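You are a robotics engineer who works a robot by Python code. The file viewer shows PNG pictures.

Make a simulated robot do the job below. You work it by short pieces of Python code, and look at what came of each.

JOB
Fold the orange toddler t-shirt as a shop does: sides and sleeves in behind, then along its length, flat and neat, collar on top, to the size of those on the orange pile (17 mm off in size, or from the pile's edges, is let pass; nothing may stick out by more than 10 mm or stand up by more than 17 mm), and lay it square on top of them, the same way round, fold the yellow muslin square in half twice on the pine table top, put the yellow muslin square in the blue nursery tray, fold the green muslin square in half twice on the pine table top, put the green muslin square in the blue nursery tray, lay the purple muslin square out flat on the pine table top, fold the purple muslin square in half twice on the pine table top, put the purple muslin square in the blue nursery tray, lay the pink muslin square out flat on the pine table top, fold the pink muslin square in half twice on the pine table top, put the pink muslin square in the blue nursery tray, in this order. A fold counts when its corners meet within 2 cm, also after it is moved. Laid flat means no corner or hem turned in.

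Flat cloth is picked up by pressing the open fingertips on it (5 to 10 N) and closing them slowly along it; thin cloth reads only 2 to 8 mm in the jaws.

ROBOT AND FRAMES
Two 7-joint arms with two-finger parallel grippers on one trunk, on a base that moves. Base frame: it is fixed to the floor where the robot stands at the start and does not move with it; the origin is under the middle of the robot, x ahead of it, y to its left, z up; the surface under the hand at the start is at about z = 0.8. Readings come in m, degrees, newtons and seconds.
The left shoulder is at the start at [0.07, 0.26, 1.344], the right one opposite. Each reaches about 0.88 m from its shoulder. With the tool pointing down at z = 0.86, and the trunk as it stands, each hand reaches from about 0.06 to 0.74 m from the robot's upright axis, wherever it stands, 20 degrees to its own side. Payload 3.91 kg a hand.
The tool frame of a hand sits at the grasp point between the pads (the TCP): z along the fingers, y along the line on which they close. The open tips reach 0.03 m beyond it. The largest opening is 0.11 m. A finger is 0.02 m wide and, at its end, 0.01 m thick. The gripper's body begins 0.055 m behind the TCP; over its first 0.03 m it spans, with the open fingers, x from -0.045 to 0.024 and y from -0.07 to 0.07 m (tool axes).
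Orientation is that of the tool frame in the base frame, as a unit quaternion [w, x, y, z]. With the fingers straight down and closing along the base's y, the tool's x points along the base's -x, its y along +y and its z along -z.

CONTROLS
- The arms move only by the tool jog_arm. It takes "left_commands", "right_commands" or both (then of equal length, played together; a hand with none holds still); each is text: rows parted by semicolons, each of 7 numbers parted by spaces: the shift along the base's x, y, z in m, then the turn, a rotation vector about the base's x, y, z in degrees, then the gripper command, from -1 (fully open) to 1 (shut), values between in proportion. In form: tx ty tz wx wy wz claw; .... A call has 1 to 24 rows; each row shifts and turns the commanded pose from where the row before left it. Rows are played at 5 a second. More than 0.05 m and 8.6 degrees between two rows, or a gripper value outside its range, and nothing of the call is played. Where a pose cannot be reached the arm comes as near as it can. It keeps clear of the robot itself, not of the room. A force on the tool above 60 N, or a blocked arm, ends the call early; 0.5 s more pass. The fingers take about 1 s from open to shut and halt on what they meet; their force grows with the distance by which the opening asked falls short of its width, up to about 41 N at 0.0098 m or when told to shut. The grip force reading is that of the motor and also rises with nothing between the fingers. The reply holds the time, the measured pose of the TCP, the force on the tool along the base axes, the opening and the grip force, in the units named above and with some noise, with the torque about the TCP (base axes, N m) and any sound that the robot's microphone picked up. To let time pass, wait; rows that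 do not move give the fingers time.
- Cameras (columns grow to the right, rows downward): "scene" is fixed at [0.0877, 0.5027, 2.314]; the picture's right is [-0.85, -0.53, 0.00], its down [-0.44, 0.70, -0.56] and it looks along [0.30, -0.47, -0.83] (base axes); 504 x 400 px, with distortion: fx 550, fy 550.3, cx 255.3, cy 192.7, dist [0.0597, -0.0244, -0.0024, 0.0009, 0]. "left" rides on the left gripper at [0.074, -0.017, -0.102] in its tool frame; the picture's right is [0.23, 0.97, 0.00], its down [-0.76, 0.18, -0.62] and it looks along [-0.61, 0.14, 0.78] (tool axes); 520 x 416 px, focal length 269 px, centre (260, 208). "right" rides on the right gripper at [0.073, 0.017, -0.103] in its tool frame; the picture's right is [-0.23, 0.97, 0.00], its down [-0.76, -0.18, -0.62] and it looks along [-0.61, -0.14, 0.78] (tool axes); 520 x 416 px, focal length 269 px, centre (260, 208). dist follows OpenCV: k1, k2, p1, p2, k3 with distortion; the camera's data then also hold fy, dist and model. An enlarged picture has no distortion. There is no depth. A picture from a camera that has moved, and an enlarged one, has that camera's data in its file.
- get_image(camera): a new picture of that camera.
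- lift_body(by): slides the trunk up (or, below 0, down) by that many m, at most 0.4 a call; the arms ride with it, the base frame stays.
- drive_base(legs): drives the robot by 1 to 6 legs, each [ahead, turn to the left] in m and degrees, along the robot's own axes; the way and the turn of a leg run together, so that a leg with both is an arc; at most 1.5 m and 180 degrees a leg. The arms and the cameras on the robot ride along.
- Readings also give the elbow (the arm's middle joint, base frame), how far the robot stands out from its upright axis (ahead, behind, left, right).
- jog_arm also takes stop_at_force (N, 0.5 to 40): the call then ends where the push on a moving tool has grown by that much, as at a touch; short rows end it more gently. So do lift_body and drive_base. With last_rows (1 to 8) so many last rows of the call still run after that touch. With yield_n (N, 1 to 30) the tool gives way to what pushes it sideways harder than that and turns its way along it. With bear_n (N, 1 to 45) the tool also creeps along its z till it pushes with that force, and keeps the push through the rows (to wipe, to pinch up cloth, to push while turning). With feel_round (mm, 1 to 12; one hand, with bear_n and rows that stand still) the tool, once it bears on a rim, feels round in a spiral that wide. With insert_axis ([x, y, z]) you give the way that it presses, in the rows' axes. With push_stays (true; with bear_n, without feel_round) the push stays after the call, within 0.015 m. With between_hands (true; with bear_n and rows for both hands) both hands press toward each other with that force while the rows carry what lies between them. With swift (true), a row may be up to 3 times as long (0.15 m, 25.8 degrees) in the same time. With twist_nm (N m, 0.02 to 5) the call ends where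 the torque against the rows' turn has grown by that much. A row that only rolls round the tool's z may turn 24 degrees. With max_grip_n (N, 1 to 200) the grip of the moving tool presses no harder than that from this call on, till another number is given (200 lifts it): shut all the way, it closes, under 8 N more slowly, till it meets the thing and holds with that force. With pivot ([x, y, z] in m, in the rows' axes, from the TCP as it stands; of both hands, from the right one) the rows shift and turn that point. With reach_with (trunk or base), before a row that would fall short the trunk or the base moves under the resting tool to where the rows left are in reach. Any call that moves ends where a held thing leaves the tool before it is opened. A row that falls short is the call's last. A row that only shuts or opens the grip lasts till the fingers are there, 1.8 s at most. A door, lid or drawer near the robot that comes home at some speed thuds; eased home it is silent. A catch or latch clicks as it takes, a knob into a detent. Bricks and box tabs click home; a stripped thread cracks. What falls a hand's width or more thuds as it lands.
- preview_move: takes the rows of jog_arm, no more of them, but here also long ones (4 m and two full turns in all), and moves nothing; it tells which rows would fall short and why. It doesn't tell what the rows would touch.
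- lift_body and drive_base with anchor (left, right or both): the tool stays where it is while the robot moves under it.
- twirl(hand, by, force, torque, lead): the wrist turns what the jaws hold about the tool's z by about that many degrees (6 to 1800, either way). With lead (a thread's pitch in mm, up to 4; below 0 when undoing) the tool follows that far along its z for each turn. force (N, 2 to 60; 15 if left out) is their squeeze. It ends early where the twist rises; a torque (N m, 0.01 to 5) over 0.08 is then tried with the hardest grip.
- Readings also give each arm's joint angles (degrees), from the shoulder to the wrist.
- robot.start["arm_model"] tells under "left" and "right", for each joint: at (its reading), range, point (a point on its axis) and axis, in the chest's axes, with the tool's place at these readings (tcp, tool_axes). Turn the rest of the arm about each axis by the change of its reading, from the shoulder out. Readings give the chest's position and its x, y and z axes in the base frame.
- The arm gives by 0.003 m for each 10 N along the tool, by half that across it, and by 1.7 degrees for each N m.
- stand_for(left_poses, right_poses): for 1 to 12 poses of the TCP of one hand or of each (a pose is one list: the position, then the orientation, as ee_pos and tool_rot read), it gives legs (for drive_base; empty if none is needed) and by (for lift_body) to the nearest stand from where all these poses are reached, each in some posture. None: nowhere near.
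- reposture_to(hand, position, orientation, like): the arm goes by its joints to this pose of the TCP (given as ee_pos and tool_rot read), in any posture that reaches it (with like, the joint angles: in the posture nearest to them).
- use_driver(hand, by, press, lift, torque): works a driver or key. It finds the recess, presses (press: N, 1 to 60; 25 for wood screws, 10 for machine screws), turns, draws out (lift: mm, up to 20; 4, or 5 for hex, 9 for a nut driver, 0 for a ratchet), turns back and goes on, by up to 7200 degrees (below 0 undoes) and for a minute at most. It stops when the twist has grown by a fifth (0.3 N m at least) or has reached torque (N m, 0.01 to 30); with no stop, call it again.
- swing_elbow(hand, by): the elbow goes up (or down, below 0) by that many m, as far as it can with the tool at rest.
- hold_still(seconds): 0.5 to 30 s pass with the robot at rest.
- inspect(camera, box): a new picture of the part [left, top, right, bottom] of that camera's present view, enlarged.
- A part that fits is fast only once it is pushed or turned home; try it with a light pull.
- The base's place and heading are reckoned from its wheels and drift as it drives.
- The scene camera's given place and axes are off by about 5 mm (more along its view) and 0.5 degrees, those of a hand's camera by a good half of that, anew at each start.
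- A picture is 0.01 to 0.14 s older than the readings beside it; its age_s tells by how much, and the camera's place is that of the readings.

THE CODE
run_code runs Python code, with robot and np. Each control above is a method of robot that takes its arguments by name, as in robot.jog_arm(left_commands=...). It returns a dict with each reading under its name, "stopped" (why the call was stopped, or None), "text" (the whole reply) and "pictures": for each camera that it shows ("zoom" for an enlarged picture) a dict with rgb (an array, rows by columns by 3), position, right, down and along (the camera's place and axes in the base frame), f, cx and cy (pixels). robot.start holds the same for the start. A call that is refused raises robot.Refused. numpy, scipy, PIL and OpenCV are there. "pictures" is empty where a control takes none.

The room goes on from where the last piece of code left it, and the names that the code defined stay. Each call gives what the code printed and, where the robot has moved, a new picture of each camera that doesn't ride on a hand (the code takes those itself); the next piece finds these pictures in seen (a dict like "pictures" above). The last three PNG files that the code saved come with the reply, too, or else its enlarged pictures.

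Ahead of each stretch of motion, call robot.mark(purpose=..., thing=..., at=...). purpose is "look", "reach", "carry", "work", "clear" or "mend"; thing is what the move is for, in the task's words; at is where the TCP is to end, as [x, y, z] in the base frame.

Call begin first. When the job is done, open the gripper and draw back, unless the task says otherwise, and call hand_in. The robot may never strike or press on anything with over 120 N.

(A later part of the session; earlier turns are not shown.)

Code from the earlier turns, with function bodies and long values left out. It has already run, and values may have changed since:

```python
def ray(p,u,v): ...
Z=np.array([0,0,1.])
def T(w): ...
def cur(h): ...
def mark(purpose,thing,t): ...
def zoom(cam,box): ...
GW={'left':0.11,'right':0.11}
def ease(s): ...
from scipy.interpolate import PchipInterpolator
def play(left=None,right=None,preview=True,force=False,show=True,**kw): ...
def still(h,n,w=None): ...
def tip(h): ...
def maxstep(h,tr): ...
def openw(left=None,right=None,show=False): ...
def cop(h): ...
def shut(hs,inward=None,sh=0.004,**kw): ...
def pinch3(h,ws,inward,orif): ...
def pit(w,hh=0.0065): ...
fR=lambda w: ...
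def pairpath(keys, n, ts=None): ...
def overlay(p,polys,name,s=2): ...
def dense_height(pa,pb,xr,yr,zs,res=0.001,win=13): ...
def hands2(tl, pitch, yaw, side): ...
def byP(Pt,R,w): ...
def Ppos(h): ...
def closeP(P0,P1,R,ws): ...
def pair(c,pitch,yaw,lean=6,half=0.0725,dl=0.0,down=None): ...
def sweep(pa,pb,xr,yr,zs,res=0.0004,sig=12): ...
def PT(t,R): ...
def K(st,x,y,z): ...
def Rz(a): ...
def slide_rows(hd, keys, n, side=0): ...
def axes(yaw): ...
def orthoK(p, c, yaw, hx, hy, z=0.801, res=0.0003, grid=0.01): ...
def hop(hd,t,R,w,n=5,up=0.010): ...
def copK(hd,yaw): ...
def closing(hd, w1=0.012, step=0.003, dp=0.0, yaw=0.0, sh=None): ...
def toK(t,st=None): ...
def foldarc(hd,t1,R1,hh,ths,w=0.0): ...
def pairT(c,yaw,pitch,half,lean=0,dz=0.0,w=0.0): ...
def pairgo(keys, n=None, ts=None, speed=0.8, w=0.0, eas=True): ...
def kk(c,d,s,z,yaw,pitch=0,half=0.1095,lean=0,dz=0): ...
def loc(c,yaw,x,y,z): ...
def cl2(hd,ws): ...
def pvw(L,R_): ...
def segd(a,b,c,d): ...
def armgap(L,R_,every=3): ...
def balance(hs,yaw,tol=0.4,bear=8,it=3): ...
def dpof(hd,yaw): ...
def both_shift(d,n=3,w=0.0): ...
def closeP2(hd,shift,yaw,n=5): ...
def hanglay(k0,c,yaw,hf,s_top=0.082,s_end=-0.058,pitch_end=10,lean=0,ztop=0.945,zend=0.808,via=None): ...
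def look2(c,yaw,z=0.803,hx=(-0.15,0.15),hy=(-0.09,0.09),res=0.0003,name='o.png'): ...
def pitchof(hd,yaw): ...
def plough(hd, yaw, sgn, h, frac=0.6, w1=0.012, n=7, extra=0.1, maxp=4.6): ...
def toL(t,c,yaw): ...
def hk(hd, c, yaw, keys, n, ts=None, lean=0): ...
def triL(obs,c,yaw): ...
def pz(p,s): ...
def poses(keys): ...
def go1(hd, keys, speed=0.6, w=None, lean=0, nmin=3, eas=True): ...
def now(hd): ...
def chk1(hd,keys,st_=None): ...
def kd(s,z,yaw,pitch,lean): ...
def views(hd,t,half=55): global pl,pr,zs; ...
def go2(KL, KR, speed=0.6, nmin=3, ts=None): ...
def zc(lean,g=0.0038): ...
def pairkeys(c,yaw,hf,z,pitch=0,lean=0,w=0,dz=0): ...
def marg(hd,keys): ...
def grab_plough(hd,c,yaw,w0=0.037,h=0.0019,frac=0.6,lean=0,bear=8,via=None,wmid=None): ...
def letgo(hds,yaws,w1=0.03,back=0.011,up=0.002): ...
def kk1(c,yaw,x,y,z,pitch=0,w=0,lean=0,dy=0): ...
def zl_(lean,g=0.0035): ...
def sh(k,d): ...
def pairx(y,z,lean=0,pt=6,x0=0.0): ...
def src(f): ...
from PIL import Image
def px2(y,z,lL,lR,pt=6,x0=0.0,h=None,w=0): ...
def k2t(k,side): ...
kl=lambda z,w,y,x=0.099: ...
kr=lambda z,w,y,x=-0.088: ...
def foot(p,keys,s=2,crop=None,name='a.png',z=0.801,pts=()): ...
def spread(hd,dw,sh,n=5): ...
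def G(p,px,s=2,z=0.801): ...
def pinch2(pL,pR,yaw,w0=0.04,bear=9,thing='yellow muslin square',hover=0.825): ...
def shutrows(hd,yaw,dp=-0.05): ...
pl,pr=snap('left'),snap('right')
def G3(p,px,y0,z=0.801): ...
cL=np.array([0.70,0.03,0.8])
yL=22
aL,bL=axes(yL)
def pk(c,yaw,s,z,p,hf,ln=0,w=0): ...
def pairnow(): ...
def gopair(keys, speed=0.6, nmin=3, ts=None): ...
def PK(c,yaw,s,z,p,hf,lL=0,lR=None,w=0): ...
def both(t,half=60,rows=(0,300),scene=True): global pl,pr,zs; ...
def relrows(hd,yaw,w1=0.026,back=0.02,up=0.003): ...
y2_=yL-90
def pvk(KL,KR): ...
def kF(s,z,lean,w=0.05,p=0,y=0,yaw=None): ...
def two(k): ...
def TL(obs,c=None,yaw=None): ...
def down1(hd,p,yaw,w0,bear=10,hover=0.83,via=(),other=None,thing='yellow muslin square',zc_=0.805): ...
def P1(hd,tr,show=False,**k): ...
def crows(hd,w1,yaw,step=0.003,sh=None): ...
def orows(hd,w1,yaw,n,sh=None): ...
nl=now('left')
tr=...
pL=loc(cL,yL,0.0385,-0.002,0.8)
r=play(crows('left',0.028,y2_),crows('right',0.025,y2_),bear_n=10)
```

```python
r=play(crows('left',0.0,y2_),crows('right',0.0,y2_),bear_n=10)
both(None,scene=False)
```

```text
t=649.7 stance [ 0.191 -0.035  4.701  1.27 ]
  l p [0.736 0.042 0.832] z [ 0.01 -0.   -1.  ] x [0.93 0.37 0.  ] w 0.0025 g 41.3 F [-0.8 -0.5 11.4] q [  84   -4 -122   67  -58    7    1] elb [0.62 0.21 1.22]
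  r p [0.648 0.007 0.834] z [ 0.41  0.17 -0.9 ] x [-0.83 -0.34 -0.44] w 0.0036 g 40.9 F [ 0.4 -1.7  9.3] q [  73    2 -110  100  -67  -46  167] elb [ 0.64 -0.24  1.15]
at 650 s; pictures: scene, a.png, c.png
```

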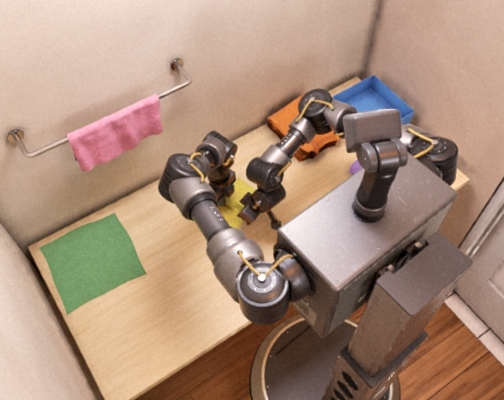

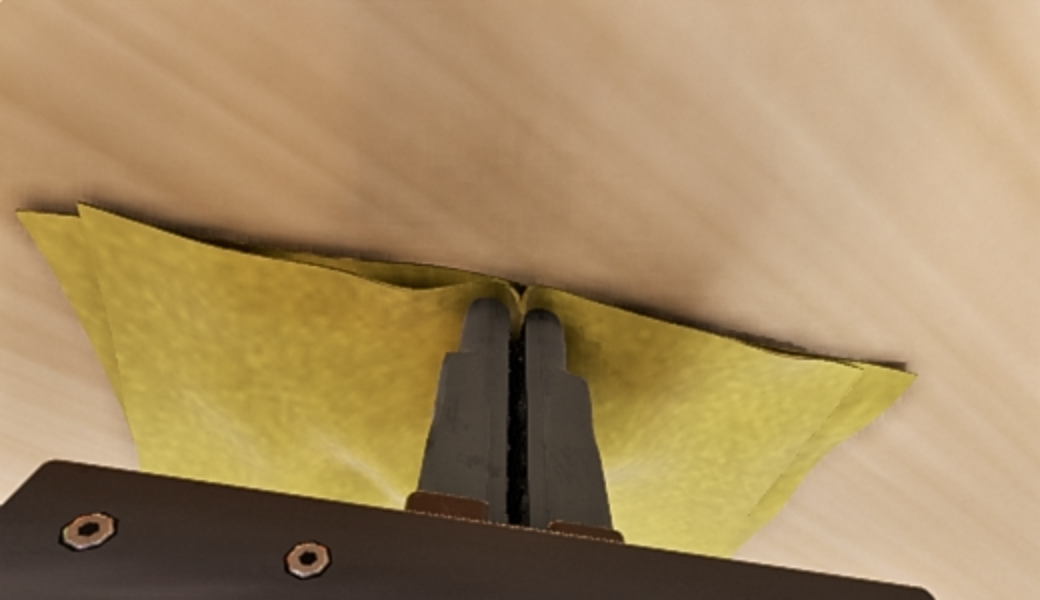

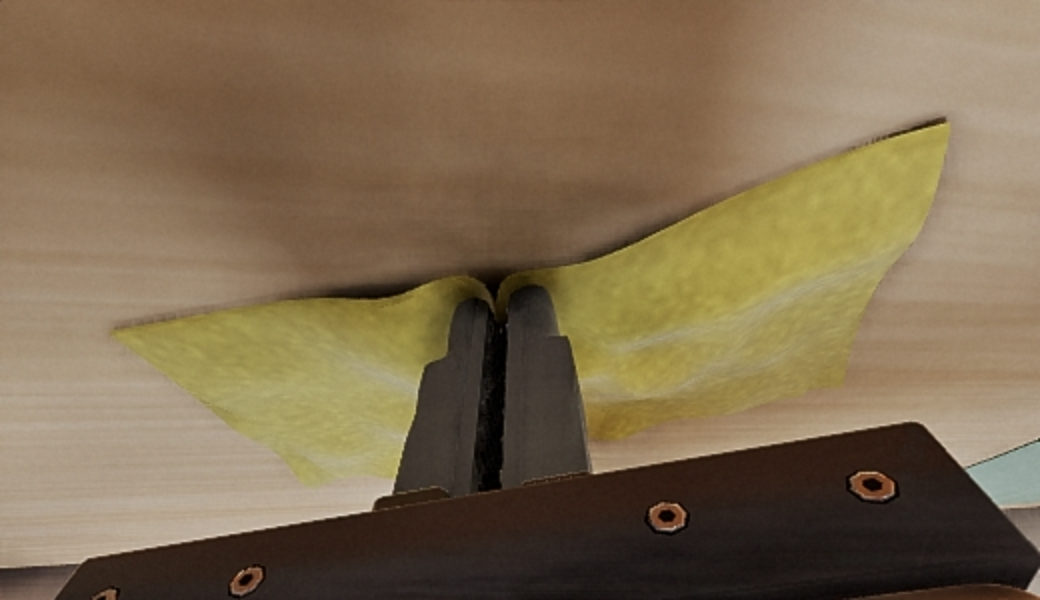

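```python
for n,p,px,z in (('oLb',pl,(16,210),0.802),('oLt',pl,(79,204),0.803),('oRb',pl,(918,375),0.803),('oRt',pl,(863,369),0.803),('sL',pr,(951,122),0.803),('sR',pr,(111,331),0.802)):
    print(n,toL(G(p,px,2,z),cL,yL)*1000)
zl=zoom('left',(215,115,305,187)); Image.fromarray(zl['rgb']).resize((1040,832),Image.BICUBIC).save('a.png')
```

```text
oLb [ 46.4 116.4 802. ]
oLt [ 51.5 101.1 803. ]
oRb [  52.9 -119.5  803. ]
oRt [  51.2 -102.7  803. ]
sL [-75.2  96.3 803. ]
sR [ -69.9 -103.6  802. ]
at 650 s; pictures: a.png
```

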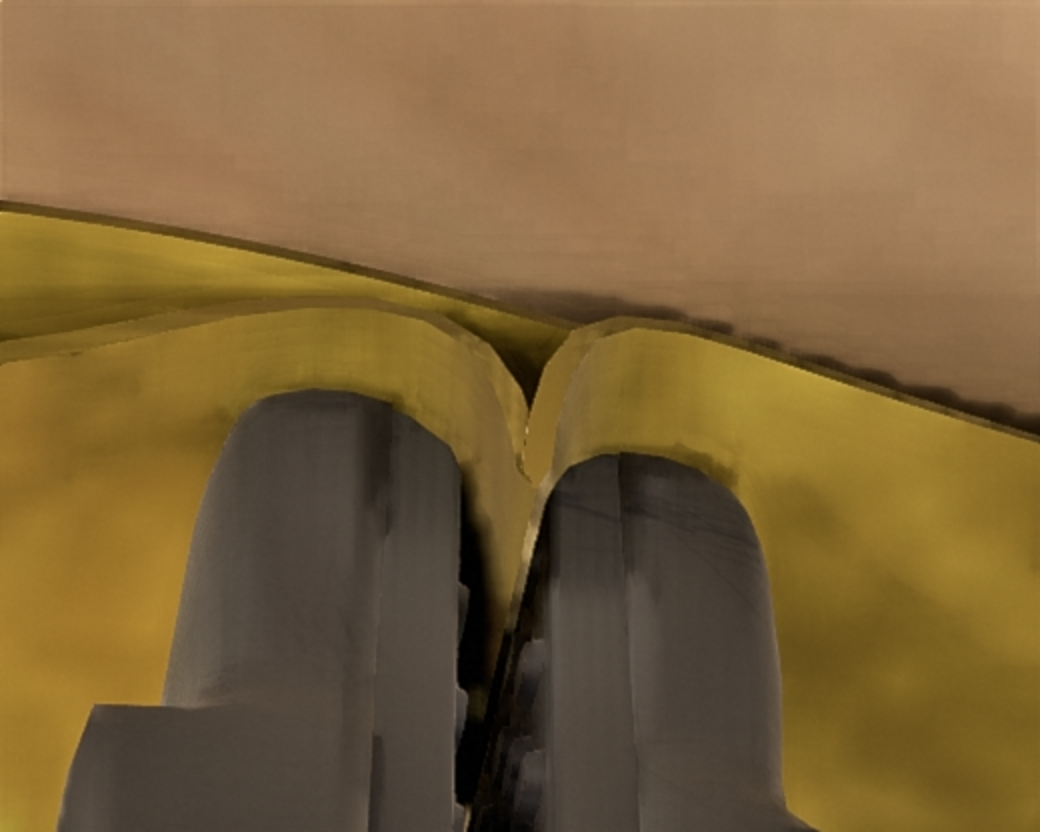

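```python
mark('mend','yellow muslin square',cur('left')[0])
p,R=cur('left'); tr=orows('left',0.046,y2_,7,sh=(0,0,0.0015))
nl=now('left'); tr+=[(tr[-1][0]+Z*dz,R,w) for dz,w in ((0.004,0.047),(0.012,0.05),(0.02,0.053),(0.024,0.056))]
r=P1('left',tr,show=True)
both(None,scene=False)
```

```text
t=653.9 stance [ 0.192 -0.035  4.706  1.27 ]
  l p [0.736 0.042 0.853] z [ 0. -0. -1.] x [0.93 0.37 0.  ] w 0.0562 g 0.1 F [ 0.8 -0.1 -0.5] q [  86   -3 -121   70  -60    7    2] elb [0.62 0.22 1.23]
  r p [0.648 0.007 0.834] z [ 0.41  0.17 -0.9 ] x [-0.83 -0.34 -0.44] w 0.0036 g 40.9 F [-0.7 -2.2 10.9] q [  73    2 -110  100  -67  -46  167] elb [ 0.64 -0.24  1.15]
at 654 s; pictures: scene, a.png, c.png
```

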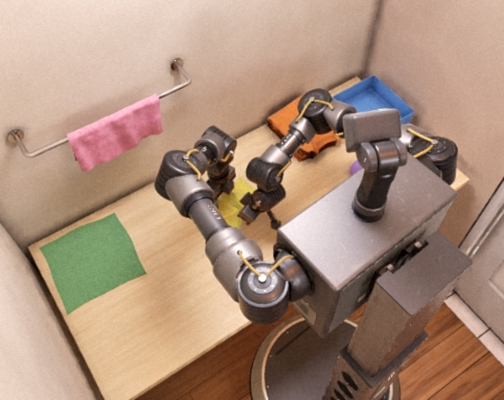

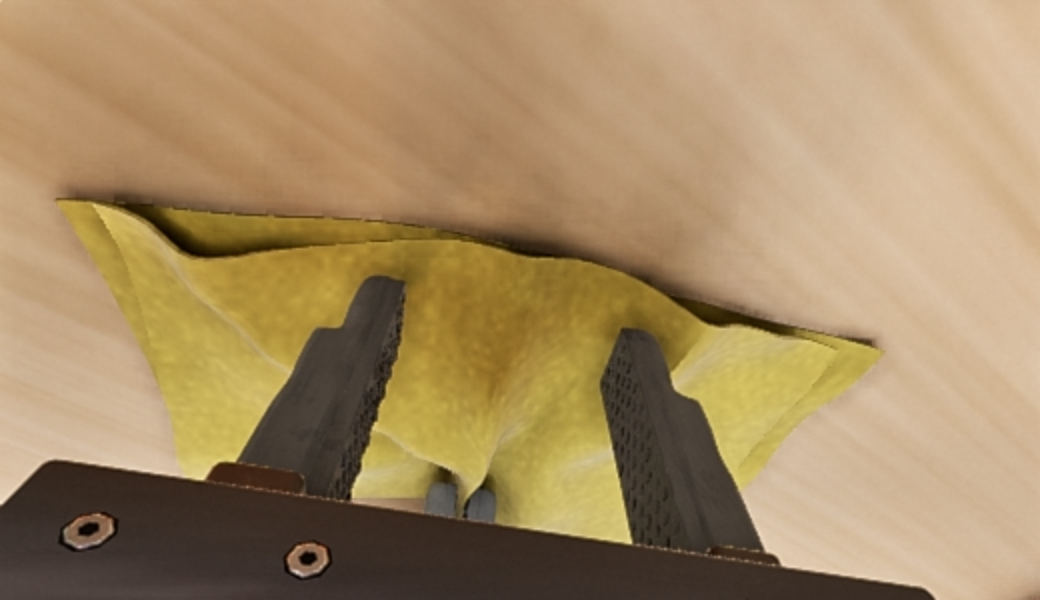

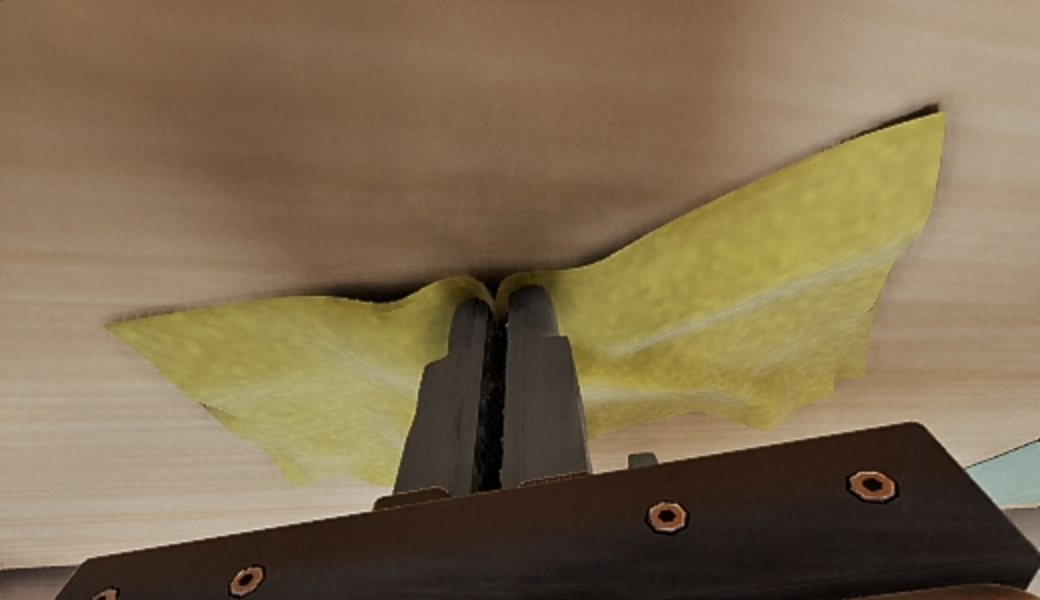

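```python
nr=now('right'); a22=aL
k1=(*(np.array(nr[:3])-aL*0.004+Z*0.010),nr[3],0,0,26); k2=(*(np.array(nr[:3])-aL*0.014+Z*0.018),nr[3],0,0,27)
tr=go1('right',[nr,k1,k2],speed=0.3,nmin=4); print(pvw(None,tr))
mark('work','yellow muslin square',tr[-1][0])
r=P1('right',tr,show=True)
both(None,scene=False)
```

```text
every row is in reach
t=655.1 stance [ 0.193 -0.035  4.713  1.27 ]
  l p [0.737 0.042 0.853] z [-0. -0. -1.] x [ 0.93  0.37 -0.  ] w 0.0562 g 0.1 F [ 0.8 -0.2 -0.3] q [  86   -3 -121   70  -60    7    2] elb [0.62 0.22 1.23]
  r p [0.636 0.001 0.847] z [ 0.41  0.17 -0.9 ] x [-0.83 -0.33 -0.45] w 0.0032 g 41.3 F [ 0.1  0.1 -0.4] q [  72    3 -106  105  -74  -48  173] elb [ 0.64 -0.25  1.15]
at 655 s; pictures: scene, a.png, c.png
```

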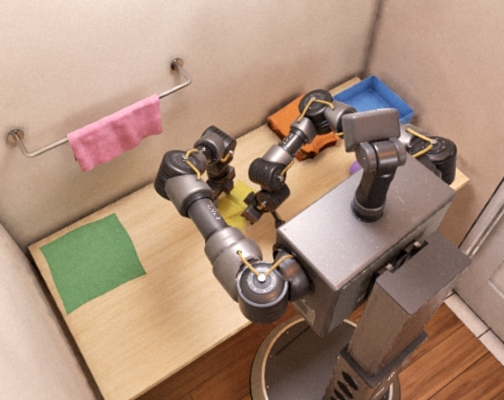

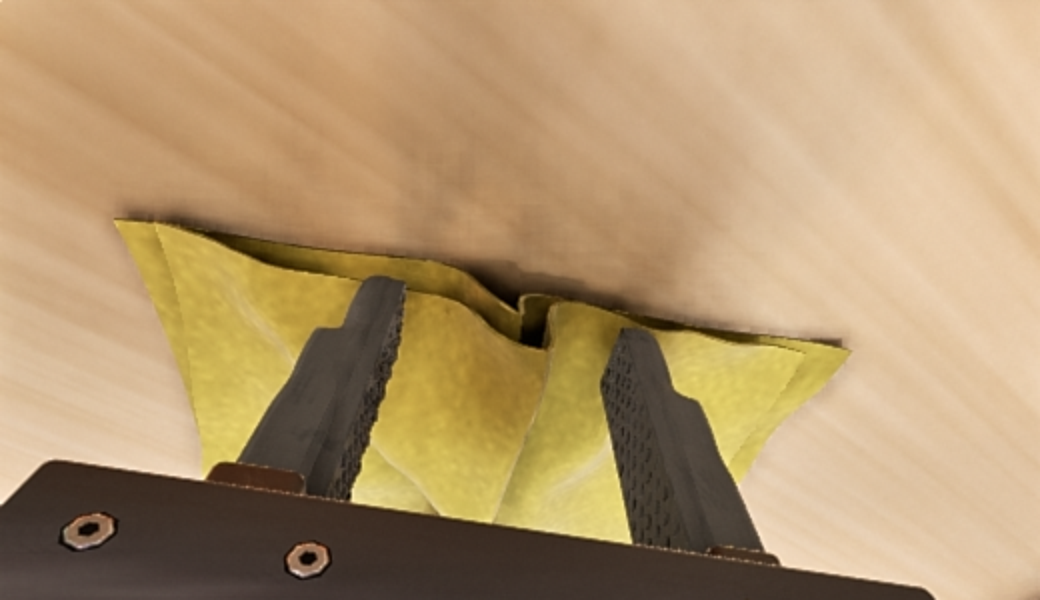

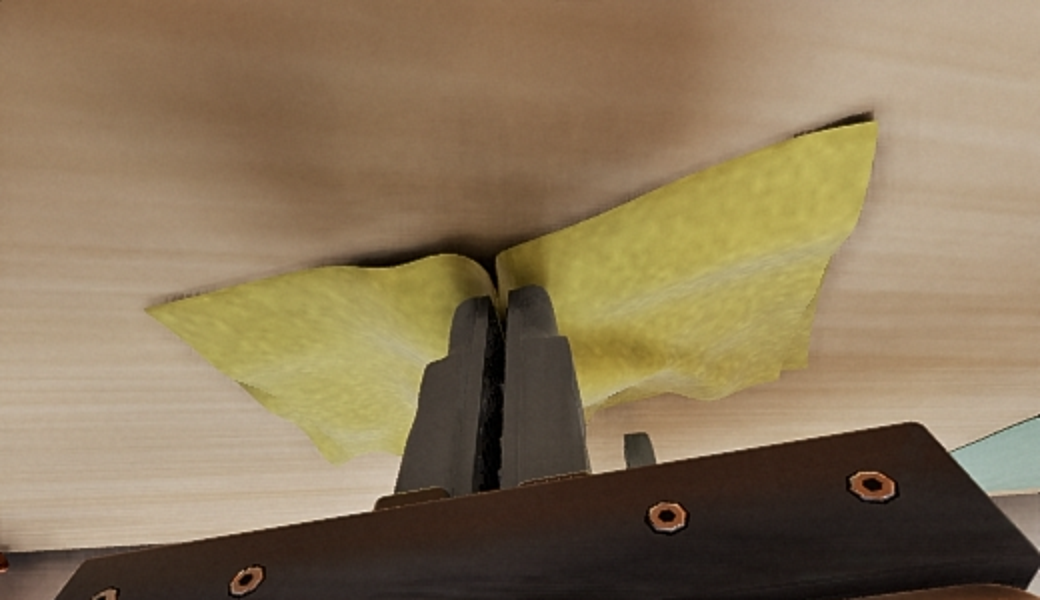

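```python
for n,p,px,z in (('oLb',pl,(114,219),0.802),('oLt',pl,(155,223),0.803),('oRb',pl,(853,351),0.803),('oRt',pl,(805,353),0.803),('bfootL',pl,(435,262),0.801),('bfootR',pl,(530,294),0.802),('bR',pl,(620,313),0.801),('tL',pl,(425,292),0.803),('tL',pl,(425,292),0.808),('tfootR',pl,(556,304),0.803),('bcrest',pl,(520,315),0.814),('tcrest',pl,(545,349),0.822)):
    print(n,toL(G(p,px,2,z),cL,yL)*1000)
print(toL(tip('right'),cL,yL))
zl=zoom('left',(170,100,350,200)); Image.fromarray(zl['rgb']).resize((1300,int(1300*zl['rgb'].shape[0]/zl['rgb'].shape[1])),Image.BICUBIC).save('a.png')
```

```text
oLb [ 39.3 108.4 802. ]
oLt [ 41.1  97.2 803. ]
oRb [  47.6 -113.5  803. ]
oRt [ 43.5 -98.8 803. ]
bfootL [ 46.3  21.5 801. ]
bfootR [ 43.2  -7.6 802. ]
bR [ 42.8 -36.4 801. ]
tL [ 37.3  23.1 803. ]
tL [ 39.9  22.7 808. ]
tfootR [ 42.2 -15.9 803. ]
bcrest [ 41.9  -4.8 814. ]
tcrest [ 37.3 -12.9 822. ]
[-0.057 -0.002  0.82 ]
at 655 s; pictures: a.png
```

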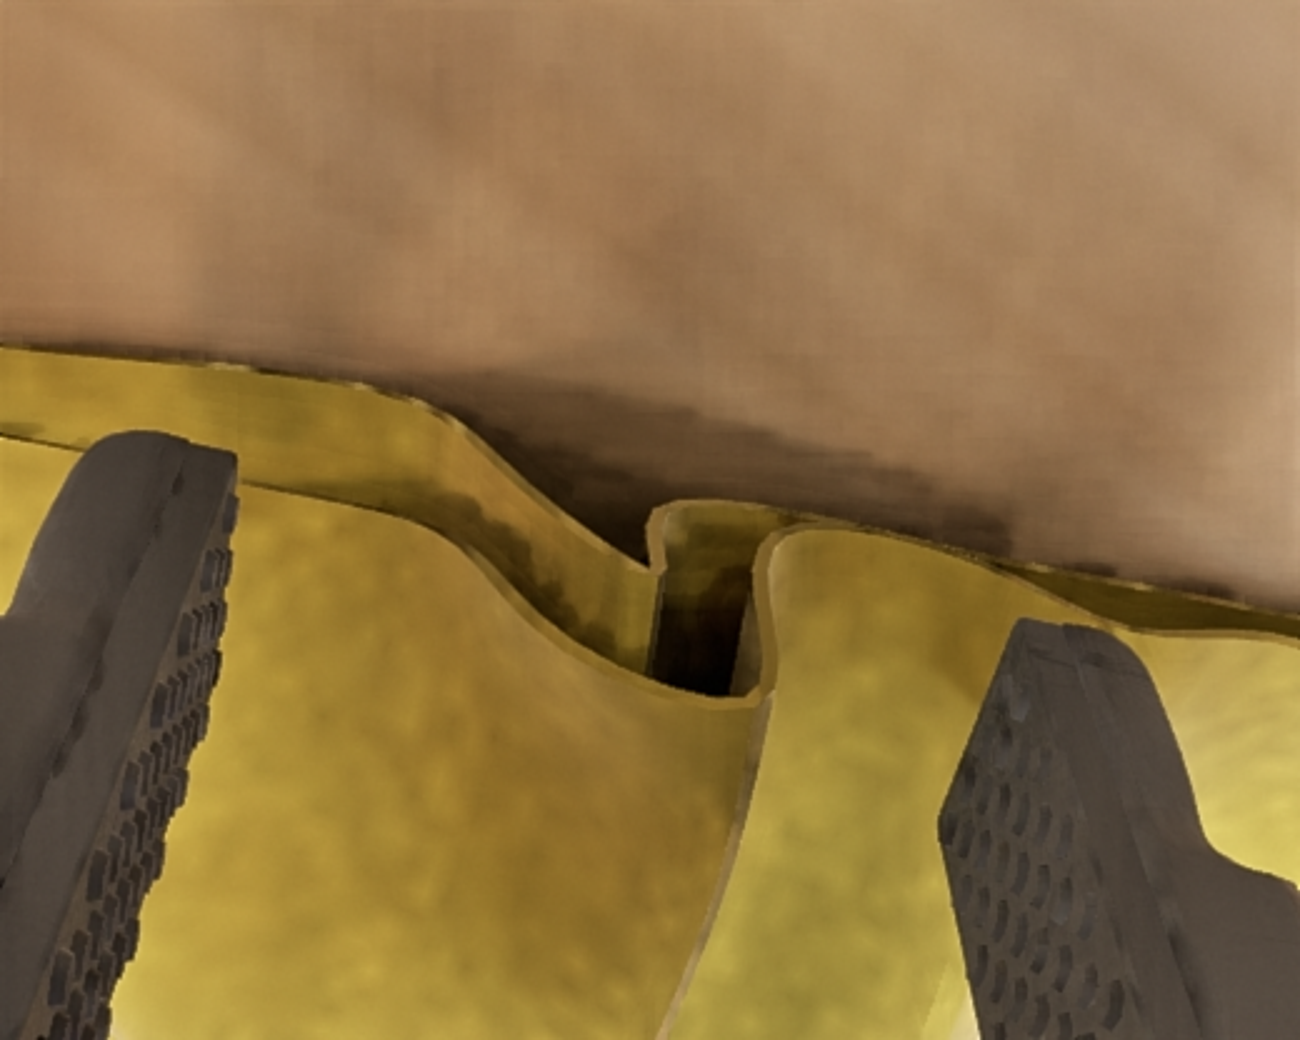

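```python
def crows(hd,w1,yaw,step=0.003,sh=None,rep=1):
    p,R=cur(hd); b=axes(yaw)[1]; ws=list(np.arange(GW[hd]-step,max(w1,0.0119)-1e-4,-step))+([0.0] if w1<0.012 else [])
    ws=[w for w in ws for _ in range(rep)]; n=len(ws); sh=np.zeros(3) if sh is None else np.array(sh)
    return [(p+b*0.0003*((i+1)%2 if i<n-1 else 0)+sh*(i+1)/n,R,w) for i,w in enumerate(ws)]
pL=loc(cL,yL,0.029,-0.003,0.8)
down1('left',pL,y2_,0.046,hover=0.822)
r=P1('left',crows('left',0.022,y2_,rep=2),bear_n=10,show=True)
both(None,scene=False)
```

```text
{'left': (array([ 0.007, -0.008]), 12.5)}
[  0.728   0.038   0.802 -67.947  -0.349   0.046  -0.338]
t=666.1 stance [ 0.192 -0.035  4.706  1.27 ]
  l p [0.728 0.037 0.832] z [ 0.    0.01 -1.  ] x [0.93 0.38 0.  ] w 0.0226 g 1.9 F [ 0.2 -0.5  9.3] q [  84   -4 -121   68  -59    5    3] elb [0.62 0.21 1.22]
  r p [0.635 0.002 0.847] z [ 0.41  0.17 -0.89] x [-0.83 -0.33 -0.45] w 0.0032 g 40.8 F [ 0.2  0.1 -0.4] q [  72    3 -107  105  -74  -48  173] elb [ 0.64 -0.25  1.15]
at 666 s; pictures: scene, a.png, c.png
```

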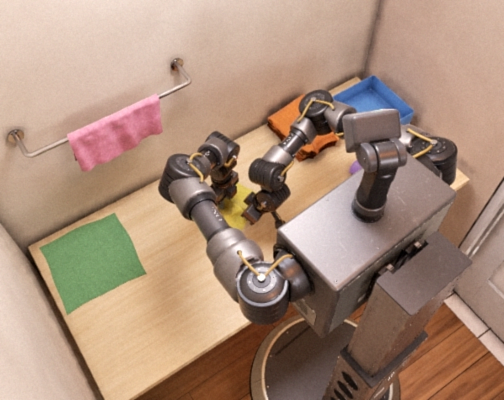

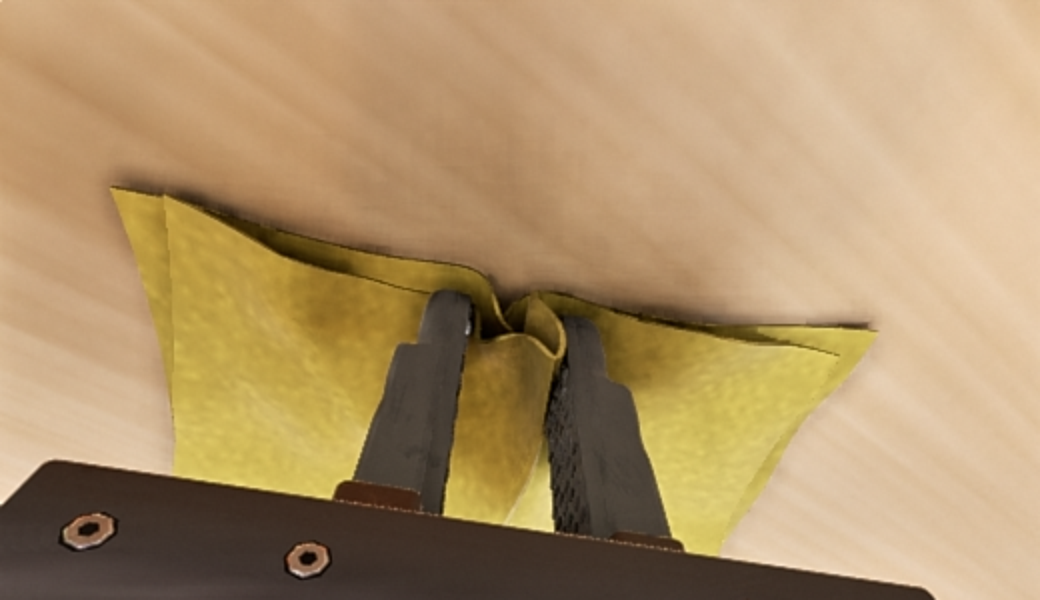

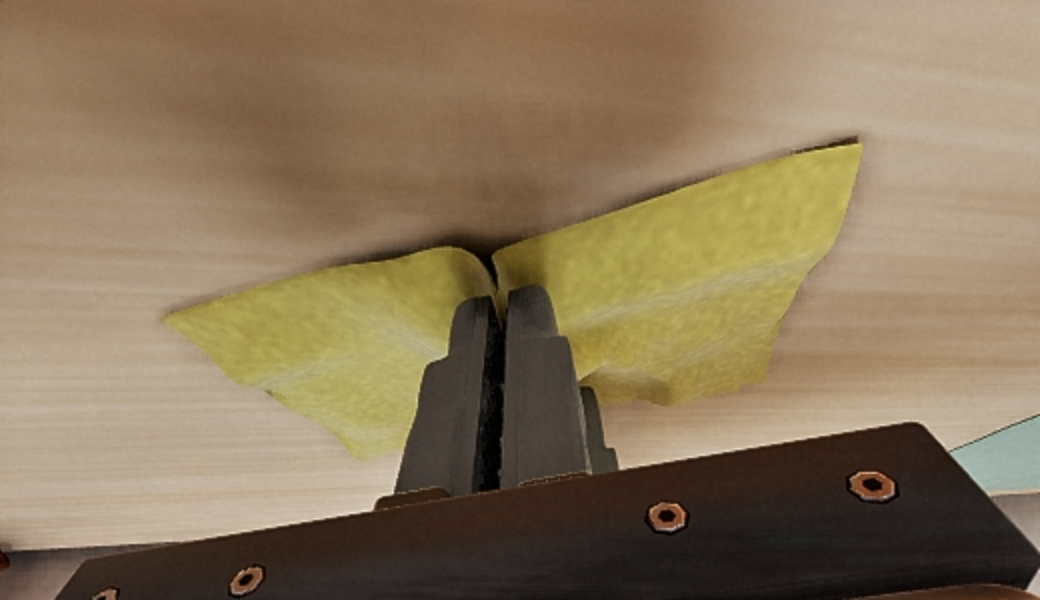

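```python
for n,p,px,z in (('oLb',pl,(110,186),0.802),('oLt',pl,(163,195),0.803),('oRb',pl,(879,330),0.803),('oRt',pl,(839,355),0.803)):
    print(n,toL(G(p,px,2,z),cL,yL)*1000)
r=P1('left',crows('left',0.0,y2_,rep=1),bear_n=10,show=True)
both(None,scene=False)
```

```text
oLb [ 47.2  93.8 802. ]
oLt [ 48.3  81.8 803. ]
oRb [ 54.7 -99.4 803. ]
oRt [ 45.3 -93.5 803. ]
t=672.3 stance [ 0.192 -0.035  4.706  1.27 ]
  l p [0.728 0.037 0.832] z [ 0.  0. -1.] x [0.93 0.38 0.  ] w 0.0063 g 14.8 F [-0.1 -0.4 12.2] q [  84   -4 -121   68  -59    5    3] elb [0.62 0.21 1.21]
  r p [0.635 0.002 0.847] z [ 0.41  0.17 -0.89] x [-0.83 -0.33 -0.45] w 0.0032 g 41.2 F [ 0.3  0.  -0.4] q [  72    3 -107  105  -74  -48  173] elb [ 0.64 -0.25  1.15]
at 672 s; pictures: scene, a.png, c.png
```

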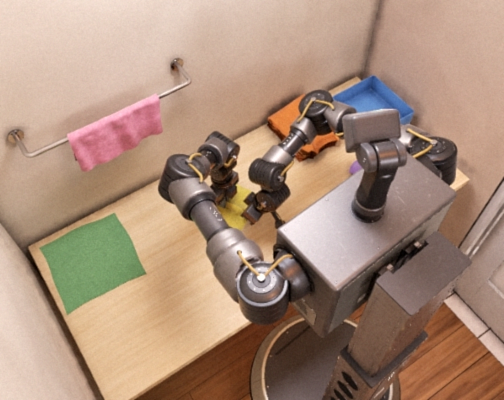

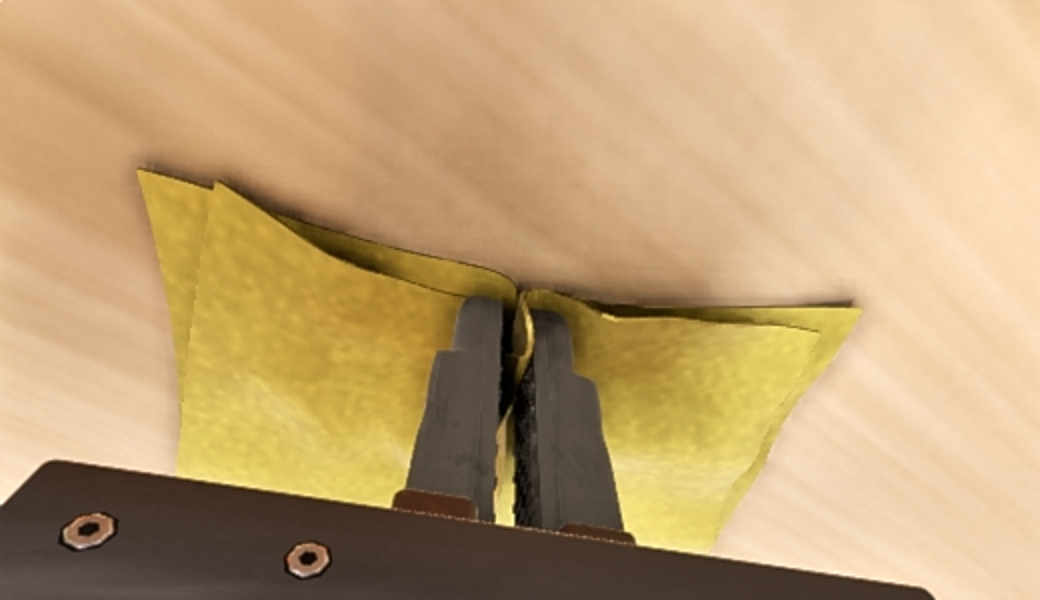

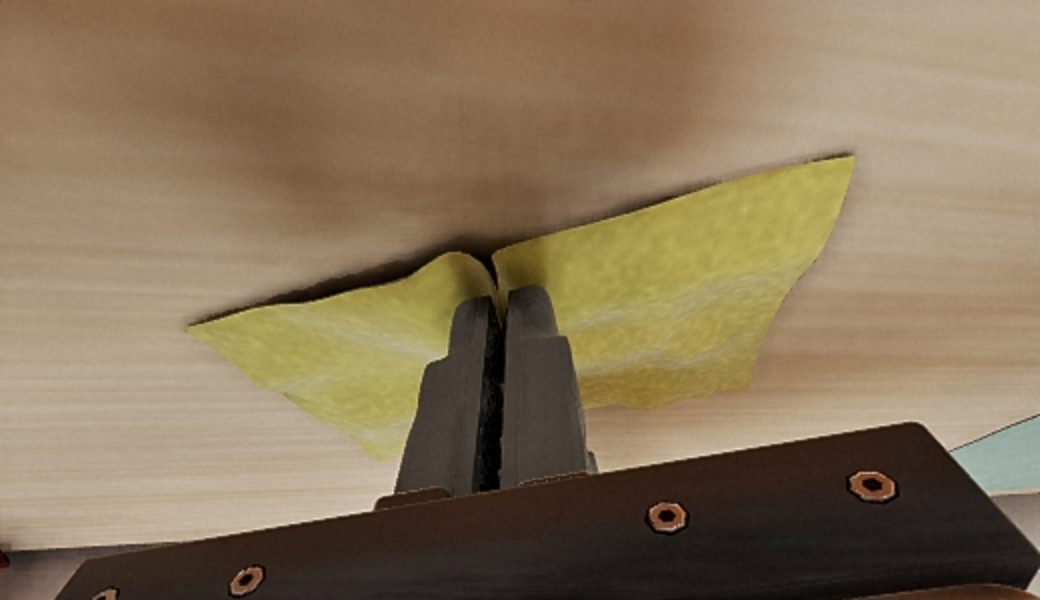

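```python
t=tip('left')
for n,p,px,z in (('oLb',pl,(136,168),0.802),('oLt',pl,(215,180),0.803),('oRb',pl,(863,309),0.803),('oRt',pl,(820,332),0.803),('sL',pr,(855,156),0.802),('sR',pr,(186,327),0.802)):
    g=G(p,px,2,z); print(n,toL(g,cL,yL)*1000,toL(g,t,yL)[:2]*1000)
```

```text
oLb [ 52.2  87.4 802. ] [23.2 91. ]
oLt [ 53.9  70.  803. ] [25.  73.7]
oRb [ 59.1 -91.7 803. ] [ 30.1 -88.1]
oRt [ 50.4 -84.6 803. ] [ 21.4 -80.9]
sL [-70.1  89.7 802. ] [-99.1  93.4]
sR [ -63.8 -100.4  802. ] [-92.8 -96.7]
at 672 s; pictures: none, as the robot has not moved
```

```python
prof2=[(0.075,0.925,22),(0.05,0.895,25),(0.02,0.872,26),(-0.012,0.845,27),(-0.036,0.822,28),(-0.048,0.810,28)]
for lL,lR in ((0,26),(13,14)):
  for yaw in (-20,0,15):
    for c in ((0.56,0.0),(0.60,0.0),(0.64,0.0),(0.60,-0.08)):
        P=[two(PK(c,yaw,-s,z,-p,0.0445,lL,lR)) for s,z,p in prof2[::2]+prof2[-1:]]
        print(lL,lR,yaw,c,marg('left',[p[0] for p in P])[0],marg('right',[p[1] for p in P])[0])
```

```text
0 26 -20 (0.56, 0.0) [18, 15, 8, 6] [7, 22, 30, 29]
0 26 -20 (0.6, 0.0) [17, 13, 2, -9] [13, 29, 29, 29]
0 26 -20 (0.64, 0.0) [16, 12, -9, -9] [20, 28, 29, 29]
0 26 -20 (0.6, -0.08) [12, 3, -9, -9] [7, 25, 29, 29]
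0 26 0 (0.56, 0.0) [20, 18, 15, 14] [14, 26, 26, 26]
0 26 0 (0.6, 0.0) [19, 17, 13, 12] [21, 26, 25, 25]
0 26 0 (0.64, 0.0) [18, 15, 7, 0] [26, 26, 24, 24]
0 26 0 (0.6, -0.08) [16, 12, 1, -9] [16, 25, 24, 24]
0 26 15 (0.56, 0.0) [21, 19, 18, 17] [21, 24, 23, 22]
0 26 15 (0.6, 0.0) [20, 19, 16, 16] [25, 24, 22, 21]
0 26 15 (0.64, 0.0) [20, 18, 15, 15] [24, 23, 21, 21]
0 26 15 (0.6, -0.08) [18, 18, 13, 11] [23, 22, 21, 20]
13 14 -20 (0.56, 0.0) [20, 18, 15, 15] [13, 24, 24, 24]
13 14 -20 (0.6, 0.0) [20, 17, 11, 7] [19, 24, 24, 24]
13 14 -20 (0.64, 0.0) [19, 16, -9, -9] [24, 24, 24, 23]
13 14 -20 (0.6, -0.08) [21, 14, -9, -9] [12, 24, 24, 23]
13 14 0 (0.56, 0.0) [20, 21, 20, 19] [18, 23, 22, 21]
13 14 0 (0.6, 0.0) [22, 21, 18, 18] [23, 22, 21, 20]
13 14 0 (0.64, 0.0) [22, 20, 18, 16] [23, 22, 20, 19]
13 14 0 (0.6, -0.08) [23, 21, 15, 12] [18, 21, 20, 20]
13 14 15 (0.56, 0.0) [16, 23, 22, 22] [22, 21, 19, 18]
13 14 15 (0.6, 0.0) [23, 23, 21, 21] [22, 20, 18, 17]
13 14 15 (0.64, 0.0) [23, 22, 20, 20] [21, 19, 16, 11]
13 14 15 (0.6, -0.08) [24, 23, 22, 21] [20, 19, 17, 16]
at 672 s; pictures: none, as the robot has not moved
```

```python
def gopair(keys,speed=0.6,nmin=3,ts=None,dz=0.0):
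    # keys: (u,v,z,yaw,pitch,half spacing,lean left,lean right,w); the first is the present state; dz: right tip above left
    A=np.array(keys,float); l,r_=now('left'),now('right')
    def tw(k):
        b=axes(k[3])[1]; return [(*(k[:3]+b*k[5]-Z*dz/2),k[3],k[4],k[8],k[6]),(*(k[:3]-b*k[5]+Z*dz/2),k[3],k[4],k[8],k[7])]
    off=[np.array(x,float)-np.array(y,float) for x,y in zip((l,r_),tw(A[0]))]
    if ts is None:
        d=np.diff(A,axis=0); dd=np.maximum(np.linalg.norm(d[:,:3],axis=1)+np.abs(np.radians(d[:,3]))*A[1:,5]*0.5,np.abs(d[:,[3,4,6,7]]).max(1)*0.004)+1e-4; ts=np.r_[0,np.cumsum(dd)/dd.sum()]
    f=PchipInterpolator(ts,A)
    for n in range(nmin,90):
        o=[[],[]]
        for i in range(1,n+1):
            e=ease(i/n); kk=tw(f(e))
            for s in (0,1): o[s].append(k2t(np.array(kk[s])+off[s]*max(0,1-e/0.12),s))
        if max(maxstep('left',o[0]),maxstep('right',o[1]))<speed: break
    return o[0],o[1]
k0=pairnow(); print(np.round(k0,4))
cm=np.array(k0[:3]); h2=0.0445; cM=np.array([0.61,-0.02,0.8]); yM=12
keys=[k0,PK(cm,y2_,0,0.84,0,h2-0.0005,1,25),PK(cm,y2_+2,0,0.89,0,h2,3,24),PK(cm+(cM-cm)*0.1,y2_+8,0,0.93,0,h2,4,23),PK(cm+(cM-cm)*0.7,-15,-0.03,0.945,-10,h2,4,23),PK(cM,yM,-0.078,0.935,-20,h2,4,23)]
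L,R_=gopair(keys,speed=0.7,dz=0.006); print(len(L),pvw(L,R_)); armgap(L,R_,4)
```

```text
[  0.688   0.022   0.811 -69.369  -0.059   0.043  -0.229  26.597   0.   ]
26 right hand would fall short: row 4, 5, 6 (row 4: joint 5, 7 at its end (1 is at the shoulder); short by 0.011 m and 0.0 degrees; another posture of the arm reaches the last pose; with reach_with the robot looks for a place from which the rows are in reach)
0 wrist 0.184 fore 0.183 [  81.   -2. -113.   67.  -66.    1.   -1.] [  70.    4. -102.  105.  -79.  -49.  172.]
4 wrist 0.183 fore 0.183 [  87.   -1. -112.   72.  -68.    6.    2.] [ 73.   5. -96. 108. -84. -42. 172.]
8 wrist 0.185 fore 0.185 [  97.    1. -113.   81.  -67.   14.   15.] [ 83.   7. -95. 117. -84. -30. 172.]
12 wrist 0.191 fore 0.191 [  99.    3. -114.   91.  -66.   14.   42.] [  93.   14. -105.  126.  -64.  -26.  153.]
16 wrist 0.191 fore 0.191 [ 100.    4. -113.  100.  -65.   16.   72.] [ 88.  25. -99. 125. -59. -13. 121.]
20 wrist 0.191 fore 0.191 [  98.    6. -110.  107.  -64.   16.   96.] [ 86.  28. -98. 122. -58.   2. 101.]
24 wrist 0.191 fore 0.191 [  94.    7. -107.  112.  -62.   14.  112.] [  86.   28. -100.  120.  -59.   11.   90.]
25 wrist 0.191 fore 0.191 [  93.    7. -107.  113.  -62.   13.  114.] [  86.   27. -101.  119.  -59.   12.   89.]
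at 672 s; pictures: scene
```

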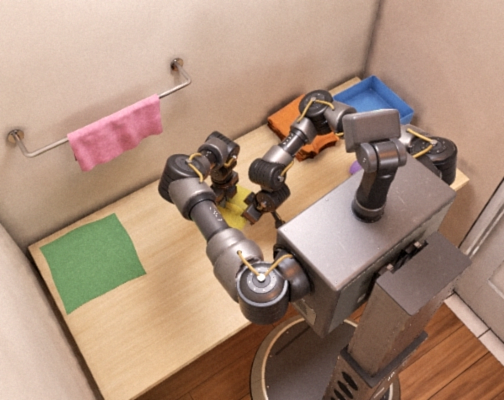

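```python
keys=[k0,PK(cm+aL*0.004,y2_+2,0,0.84,0,h2-0.0005,5,21),PK(cm+aL*0.008,y2_+7,0,0.89,0,h2,9,17),PK(cm+(cM-cm)*0.05,y2_+15,0,0.93,0,h2,9,17),PK(cm+(cM-cm)*0.7,-15,-0.03,0.945,-10,h2,7,19),PK(cM,yM,-0.078,0.935,-20,h2,6,20)]
L,R_=gopair(keys,speed=0.75,dz=0.006); print(len(L),pvw(L,R_))
if 'every' in pvw(L,R_):
    mark('work','yellow muslin square',L[-1][0])
    r=play(L,R_)
    both((0.55,-0.03,0.88))
```

```text
22 every row is in reach
t=677.4 stance [ 0.193 -0.035  4.706  1.271]
  l p [0.534 0.013 0.955] z [-0.31 -0.18 -0.93] x [-0.24  0.97 -0.1 ] w 0.0040 g 41.1 F [ 1.1 -0.9 -0.3] q [  88    9 -102  114  -66   10  113] elb [0.62 0.29 1.25]
  r p [ 0.555 -0.087  0.964] z [-0.39  0.27 -0.88] x [ 0.08 -0.94 -0.32] w 0.0032 g 41.4 F [-0.2  0.6 -0.3] q [  88   25 -102  119  -60   13   90] elb [ 0.65 -0.39  1.25]
at 678 s; pictures: scene, a.png, c.png, b.png
```

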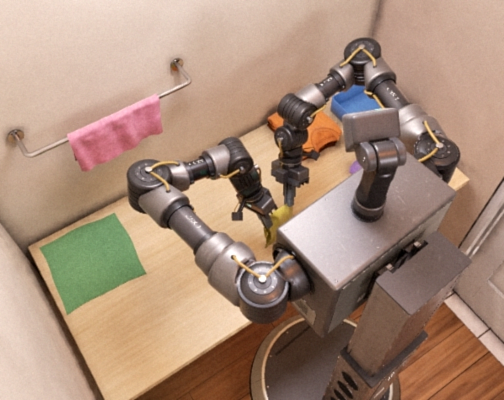

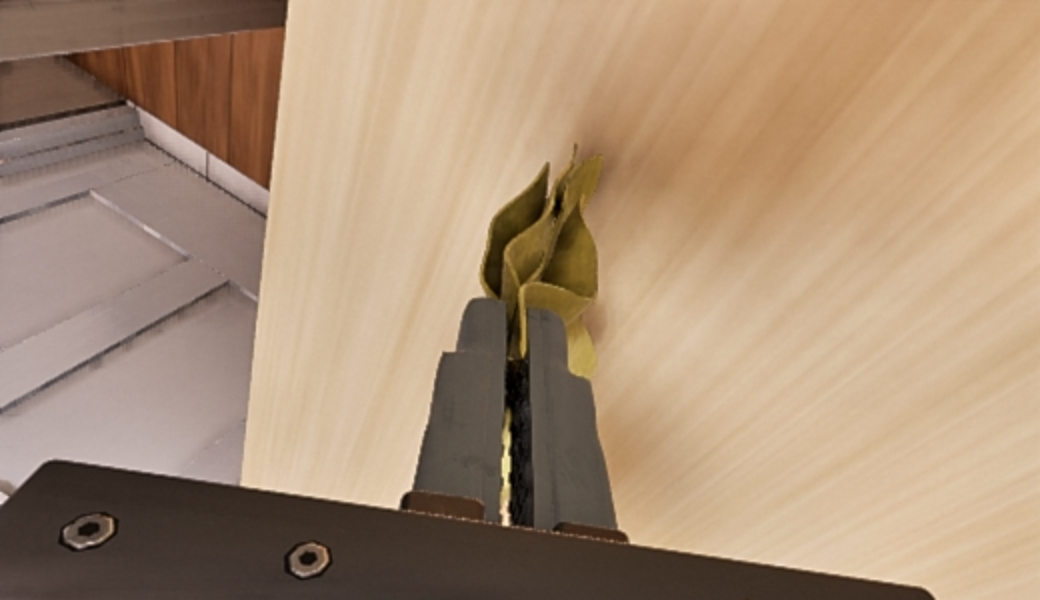

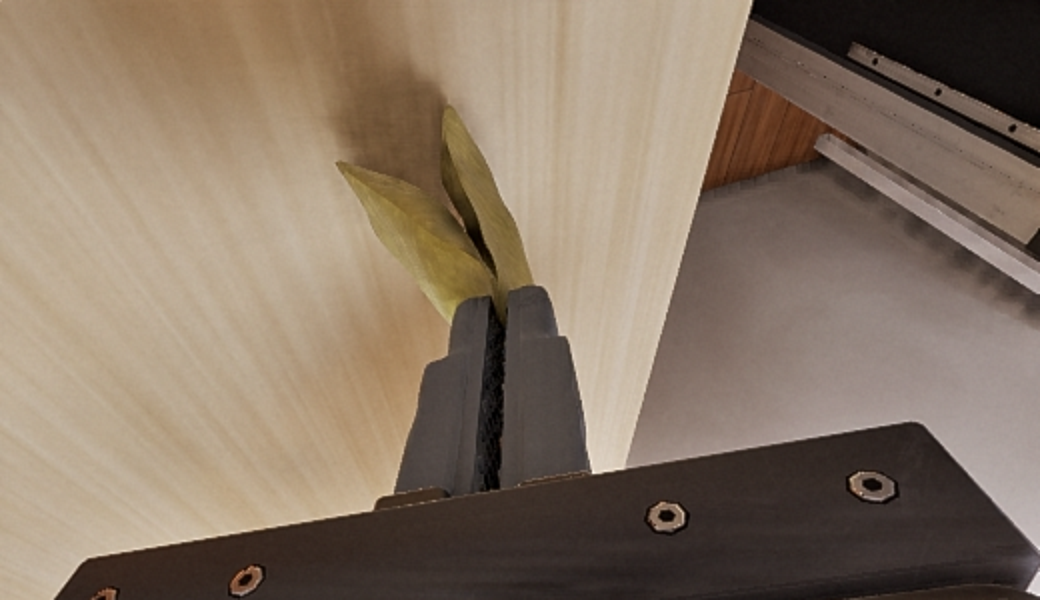

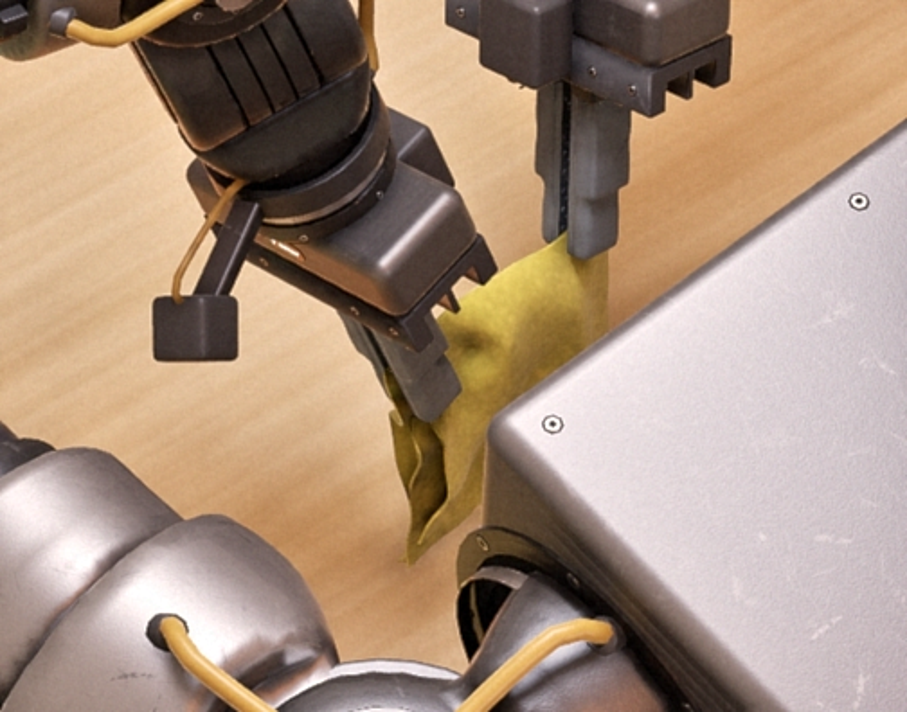

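```python
def onsph(p,px,c,rad,s=2):
    o,d=ray(p,*pz(px,s)); o,d=T(o),T(d); d=d/np.linalg.norm(d); m=o-c; B=m@d; D=B*B-(m@m-rad*rad)
    return o+d*(-B+np.sqrt(max(D,0)))
tR,tL=tip('right'),tip('left')
for n,p,px,t,rad in (('lead sp',pr,(337,162),tR,0.099),('trail sp',pr,(447,105),tR,0.096),('trail outer',pl,(548,162),tL,0.08),('trail inner',pl,(576,144),tL,0.094),('lead',pl,(600,155),tL,0.092),('lead2',pl,(583,197),tL,0.07)):
    X=onsph(p,px,t,rad); print(n,(toL(X,t,yM)-[0,0,t[2]])*1000,X[2].round(3))
```

```text
lead sp [ 23.4   -10.4   -95.654] 0.842
trail sp [-20.1   -13.2   -92.954] 0.845
trail outer [-20.7    23.3   -73.704] 0.854
trail inner [-16.1    27.6   -88.404] 0.839
lead [ -6.3    27.2   -87.604] 0.84
lead2 [ -4.1    19.    -67.304] 0.86
at 678 s; pictures: none, as the robot has not moved
```

```python
keys=[pairnow()]+[PK(cM,yM,s,z,p,h2,6,20) for s,z,p in [(-0.082,0.918,-37),(-0.072,0.899,-40),(-0.05,0.886,-40),(-0.03,0.877,-39)]]
rest=[PK(cM,yM,s,z,p,h2,6,20) for s,z,p in [(-0.003,0.861,-36),(0.025,0.838,-30),(0.045,0.82,-23),(0.054,0.811,-18)]]
L,R_=gopair(keys+rest,speed=0.6,dz=0.006); print(len(L),pvw(L,R_))
L,R_=gopair(keys,speed=0.45,dz=0.006); print(len(L))
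mark('work','yellow muslin square',L[-1][0])
r=play(L,R_)
both((0.57,-0.03,0.84))
```

```text
12 every row is in reach
11
t=680.4 stance [ 0.193 -0.035  4.706  1.272]
  l p [0.589 0.024 0.897] z [-0.59 -0.23 -0.77] x [-0.27  0.96 -0.08] w 0.0040 g 41.0 F [ 0.8 -1.7 -0.6] q [  82    6 -110   81  -66   35   86] elb [0.61 0.27 1.21]
  r p [ 0.609 -0.076  0.902] z [-0.65  0.21 -0.73] x [-0.02 -0.96 -0.27] w 0.0032 g 40.0 F [-0.5  1.3 -0.1] q [  83   14 -112   84  -63   39   71] elb [ 0.66 -0.32  1.22]
at 681 s; pictures: scene, a.png, c.png, b.png
```

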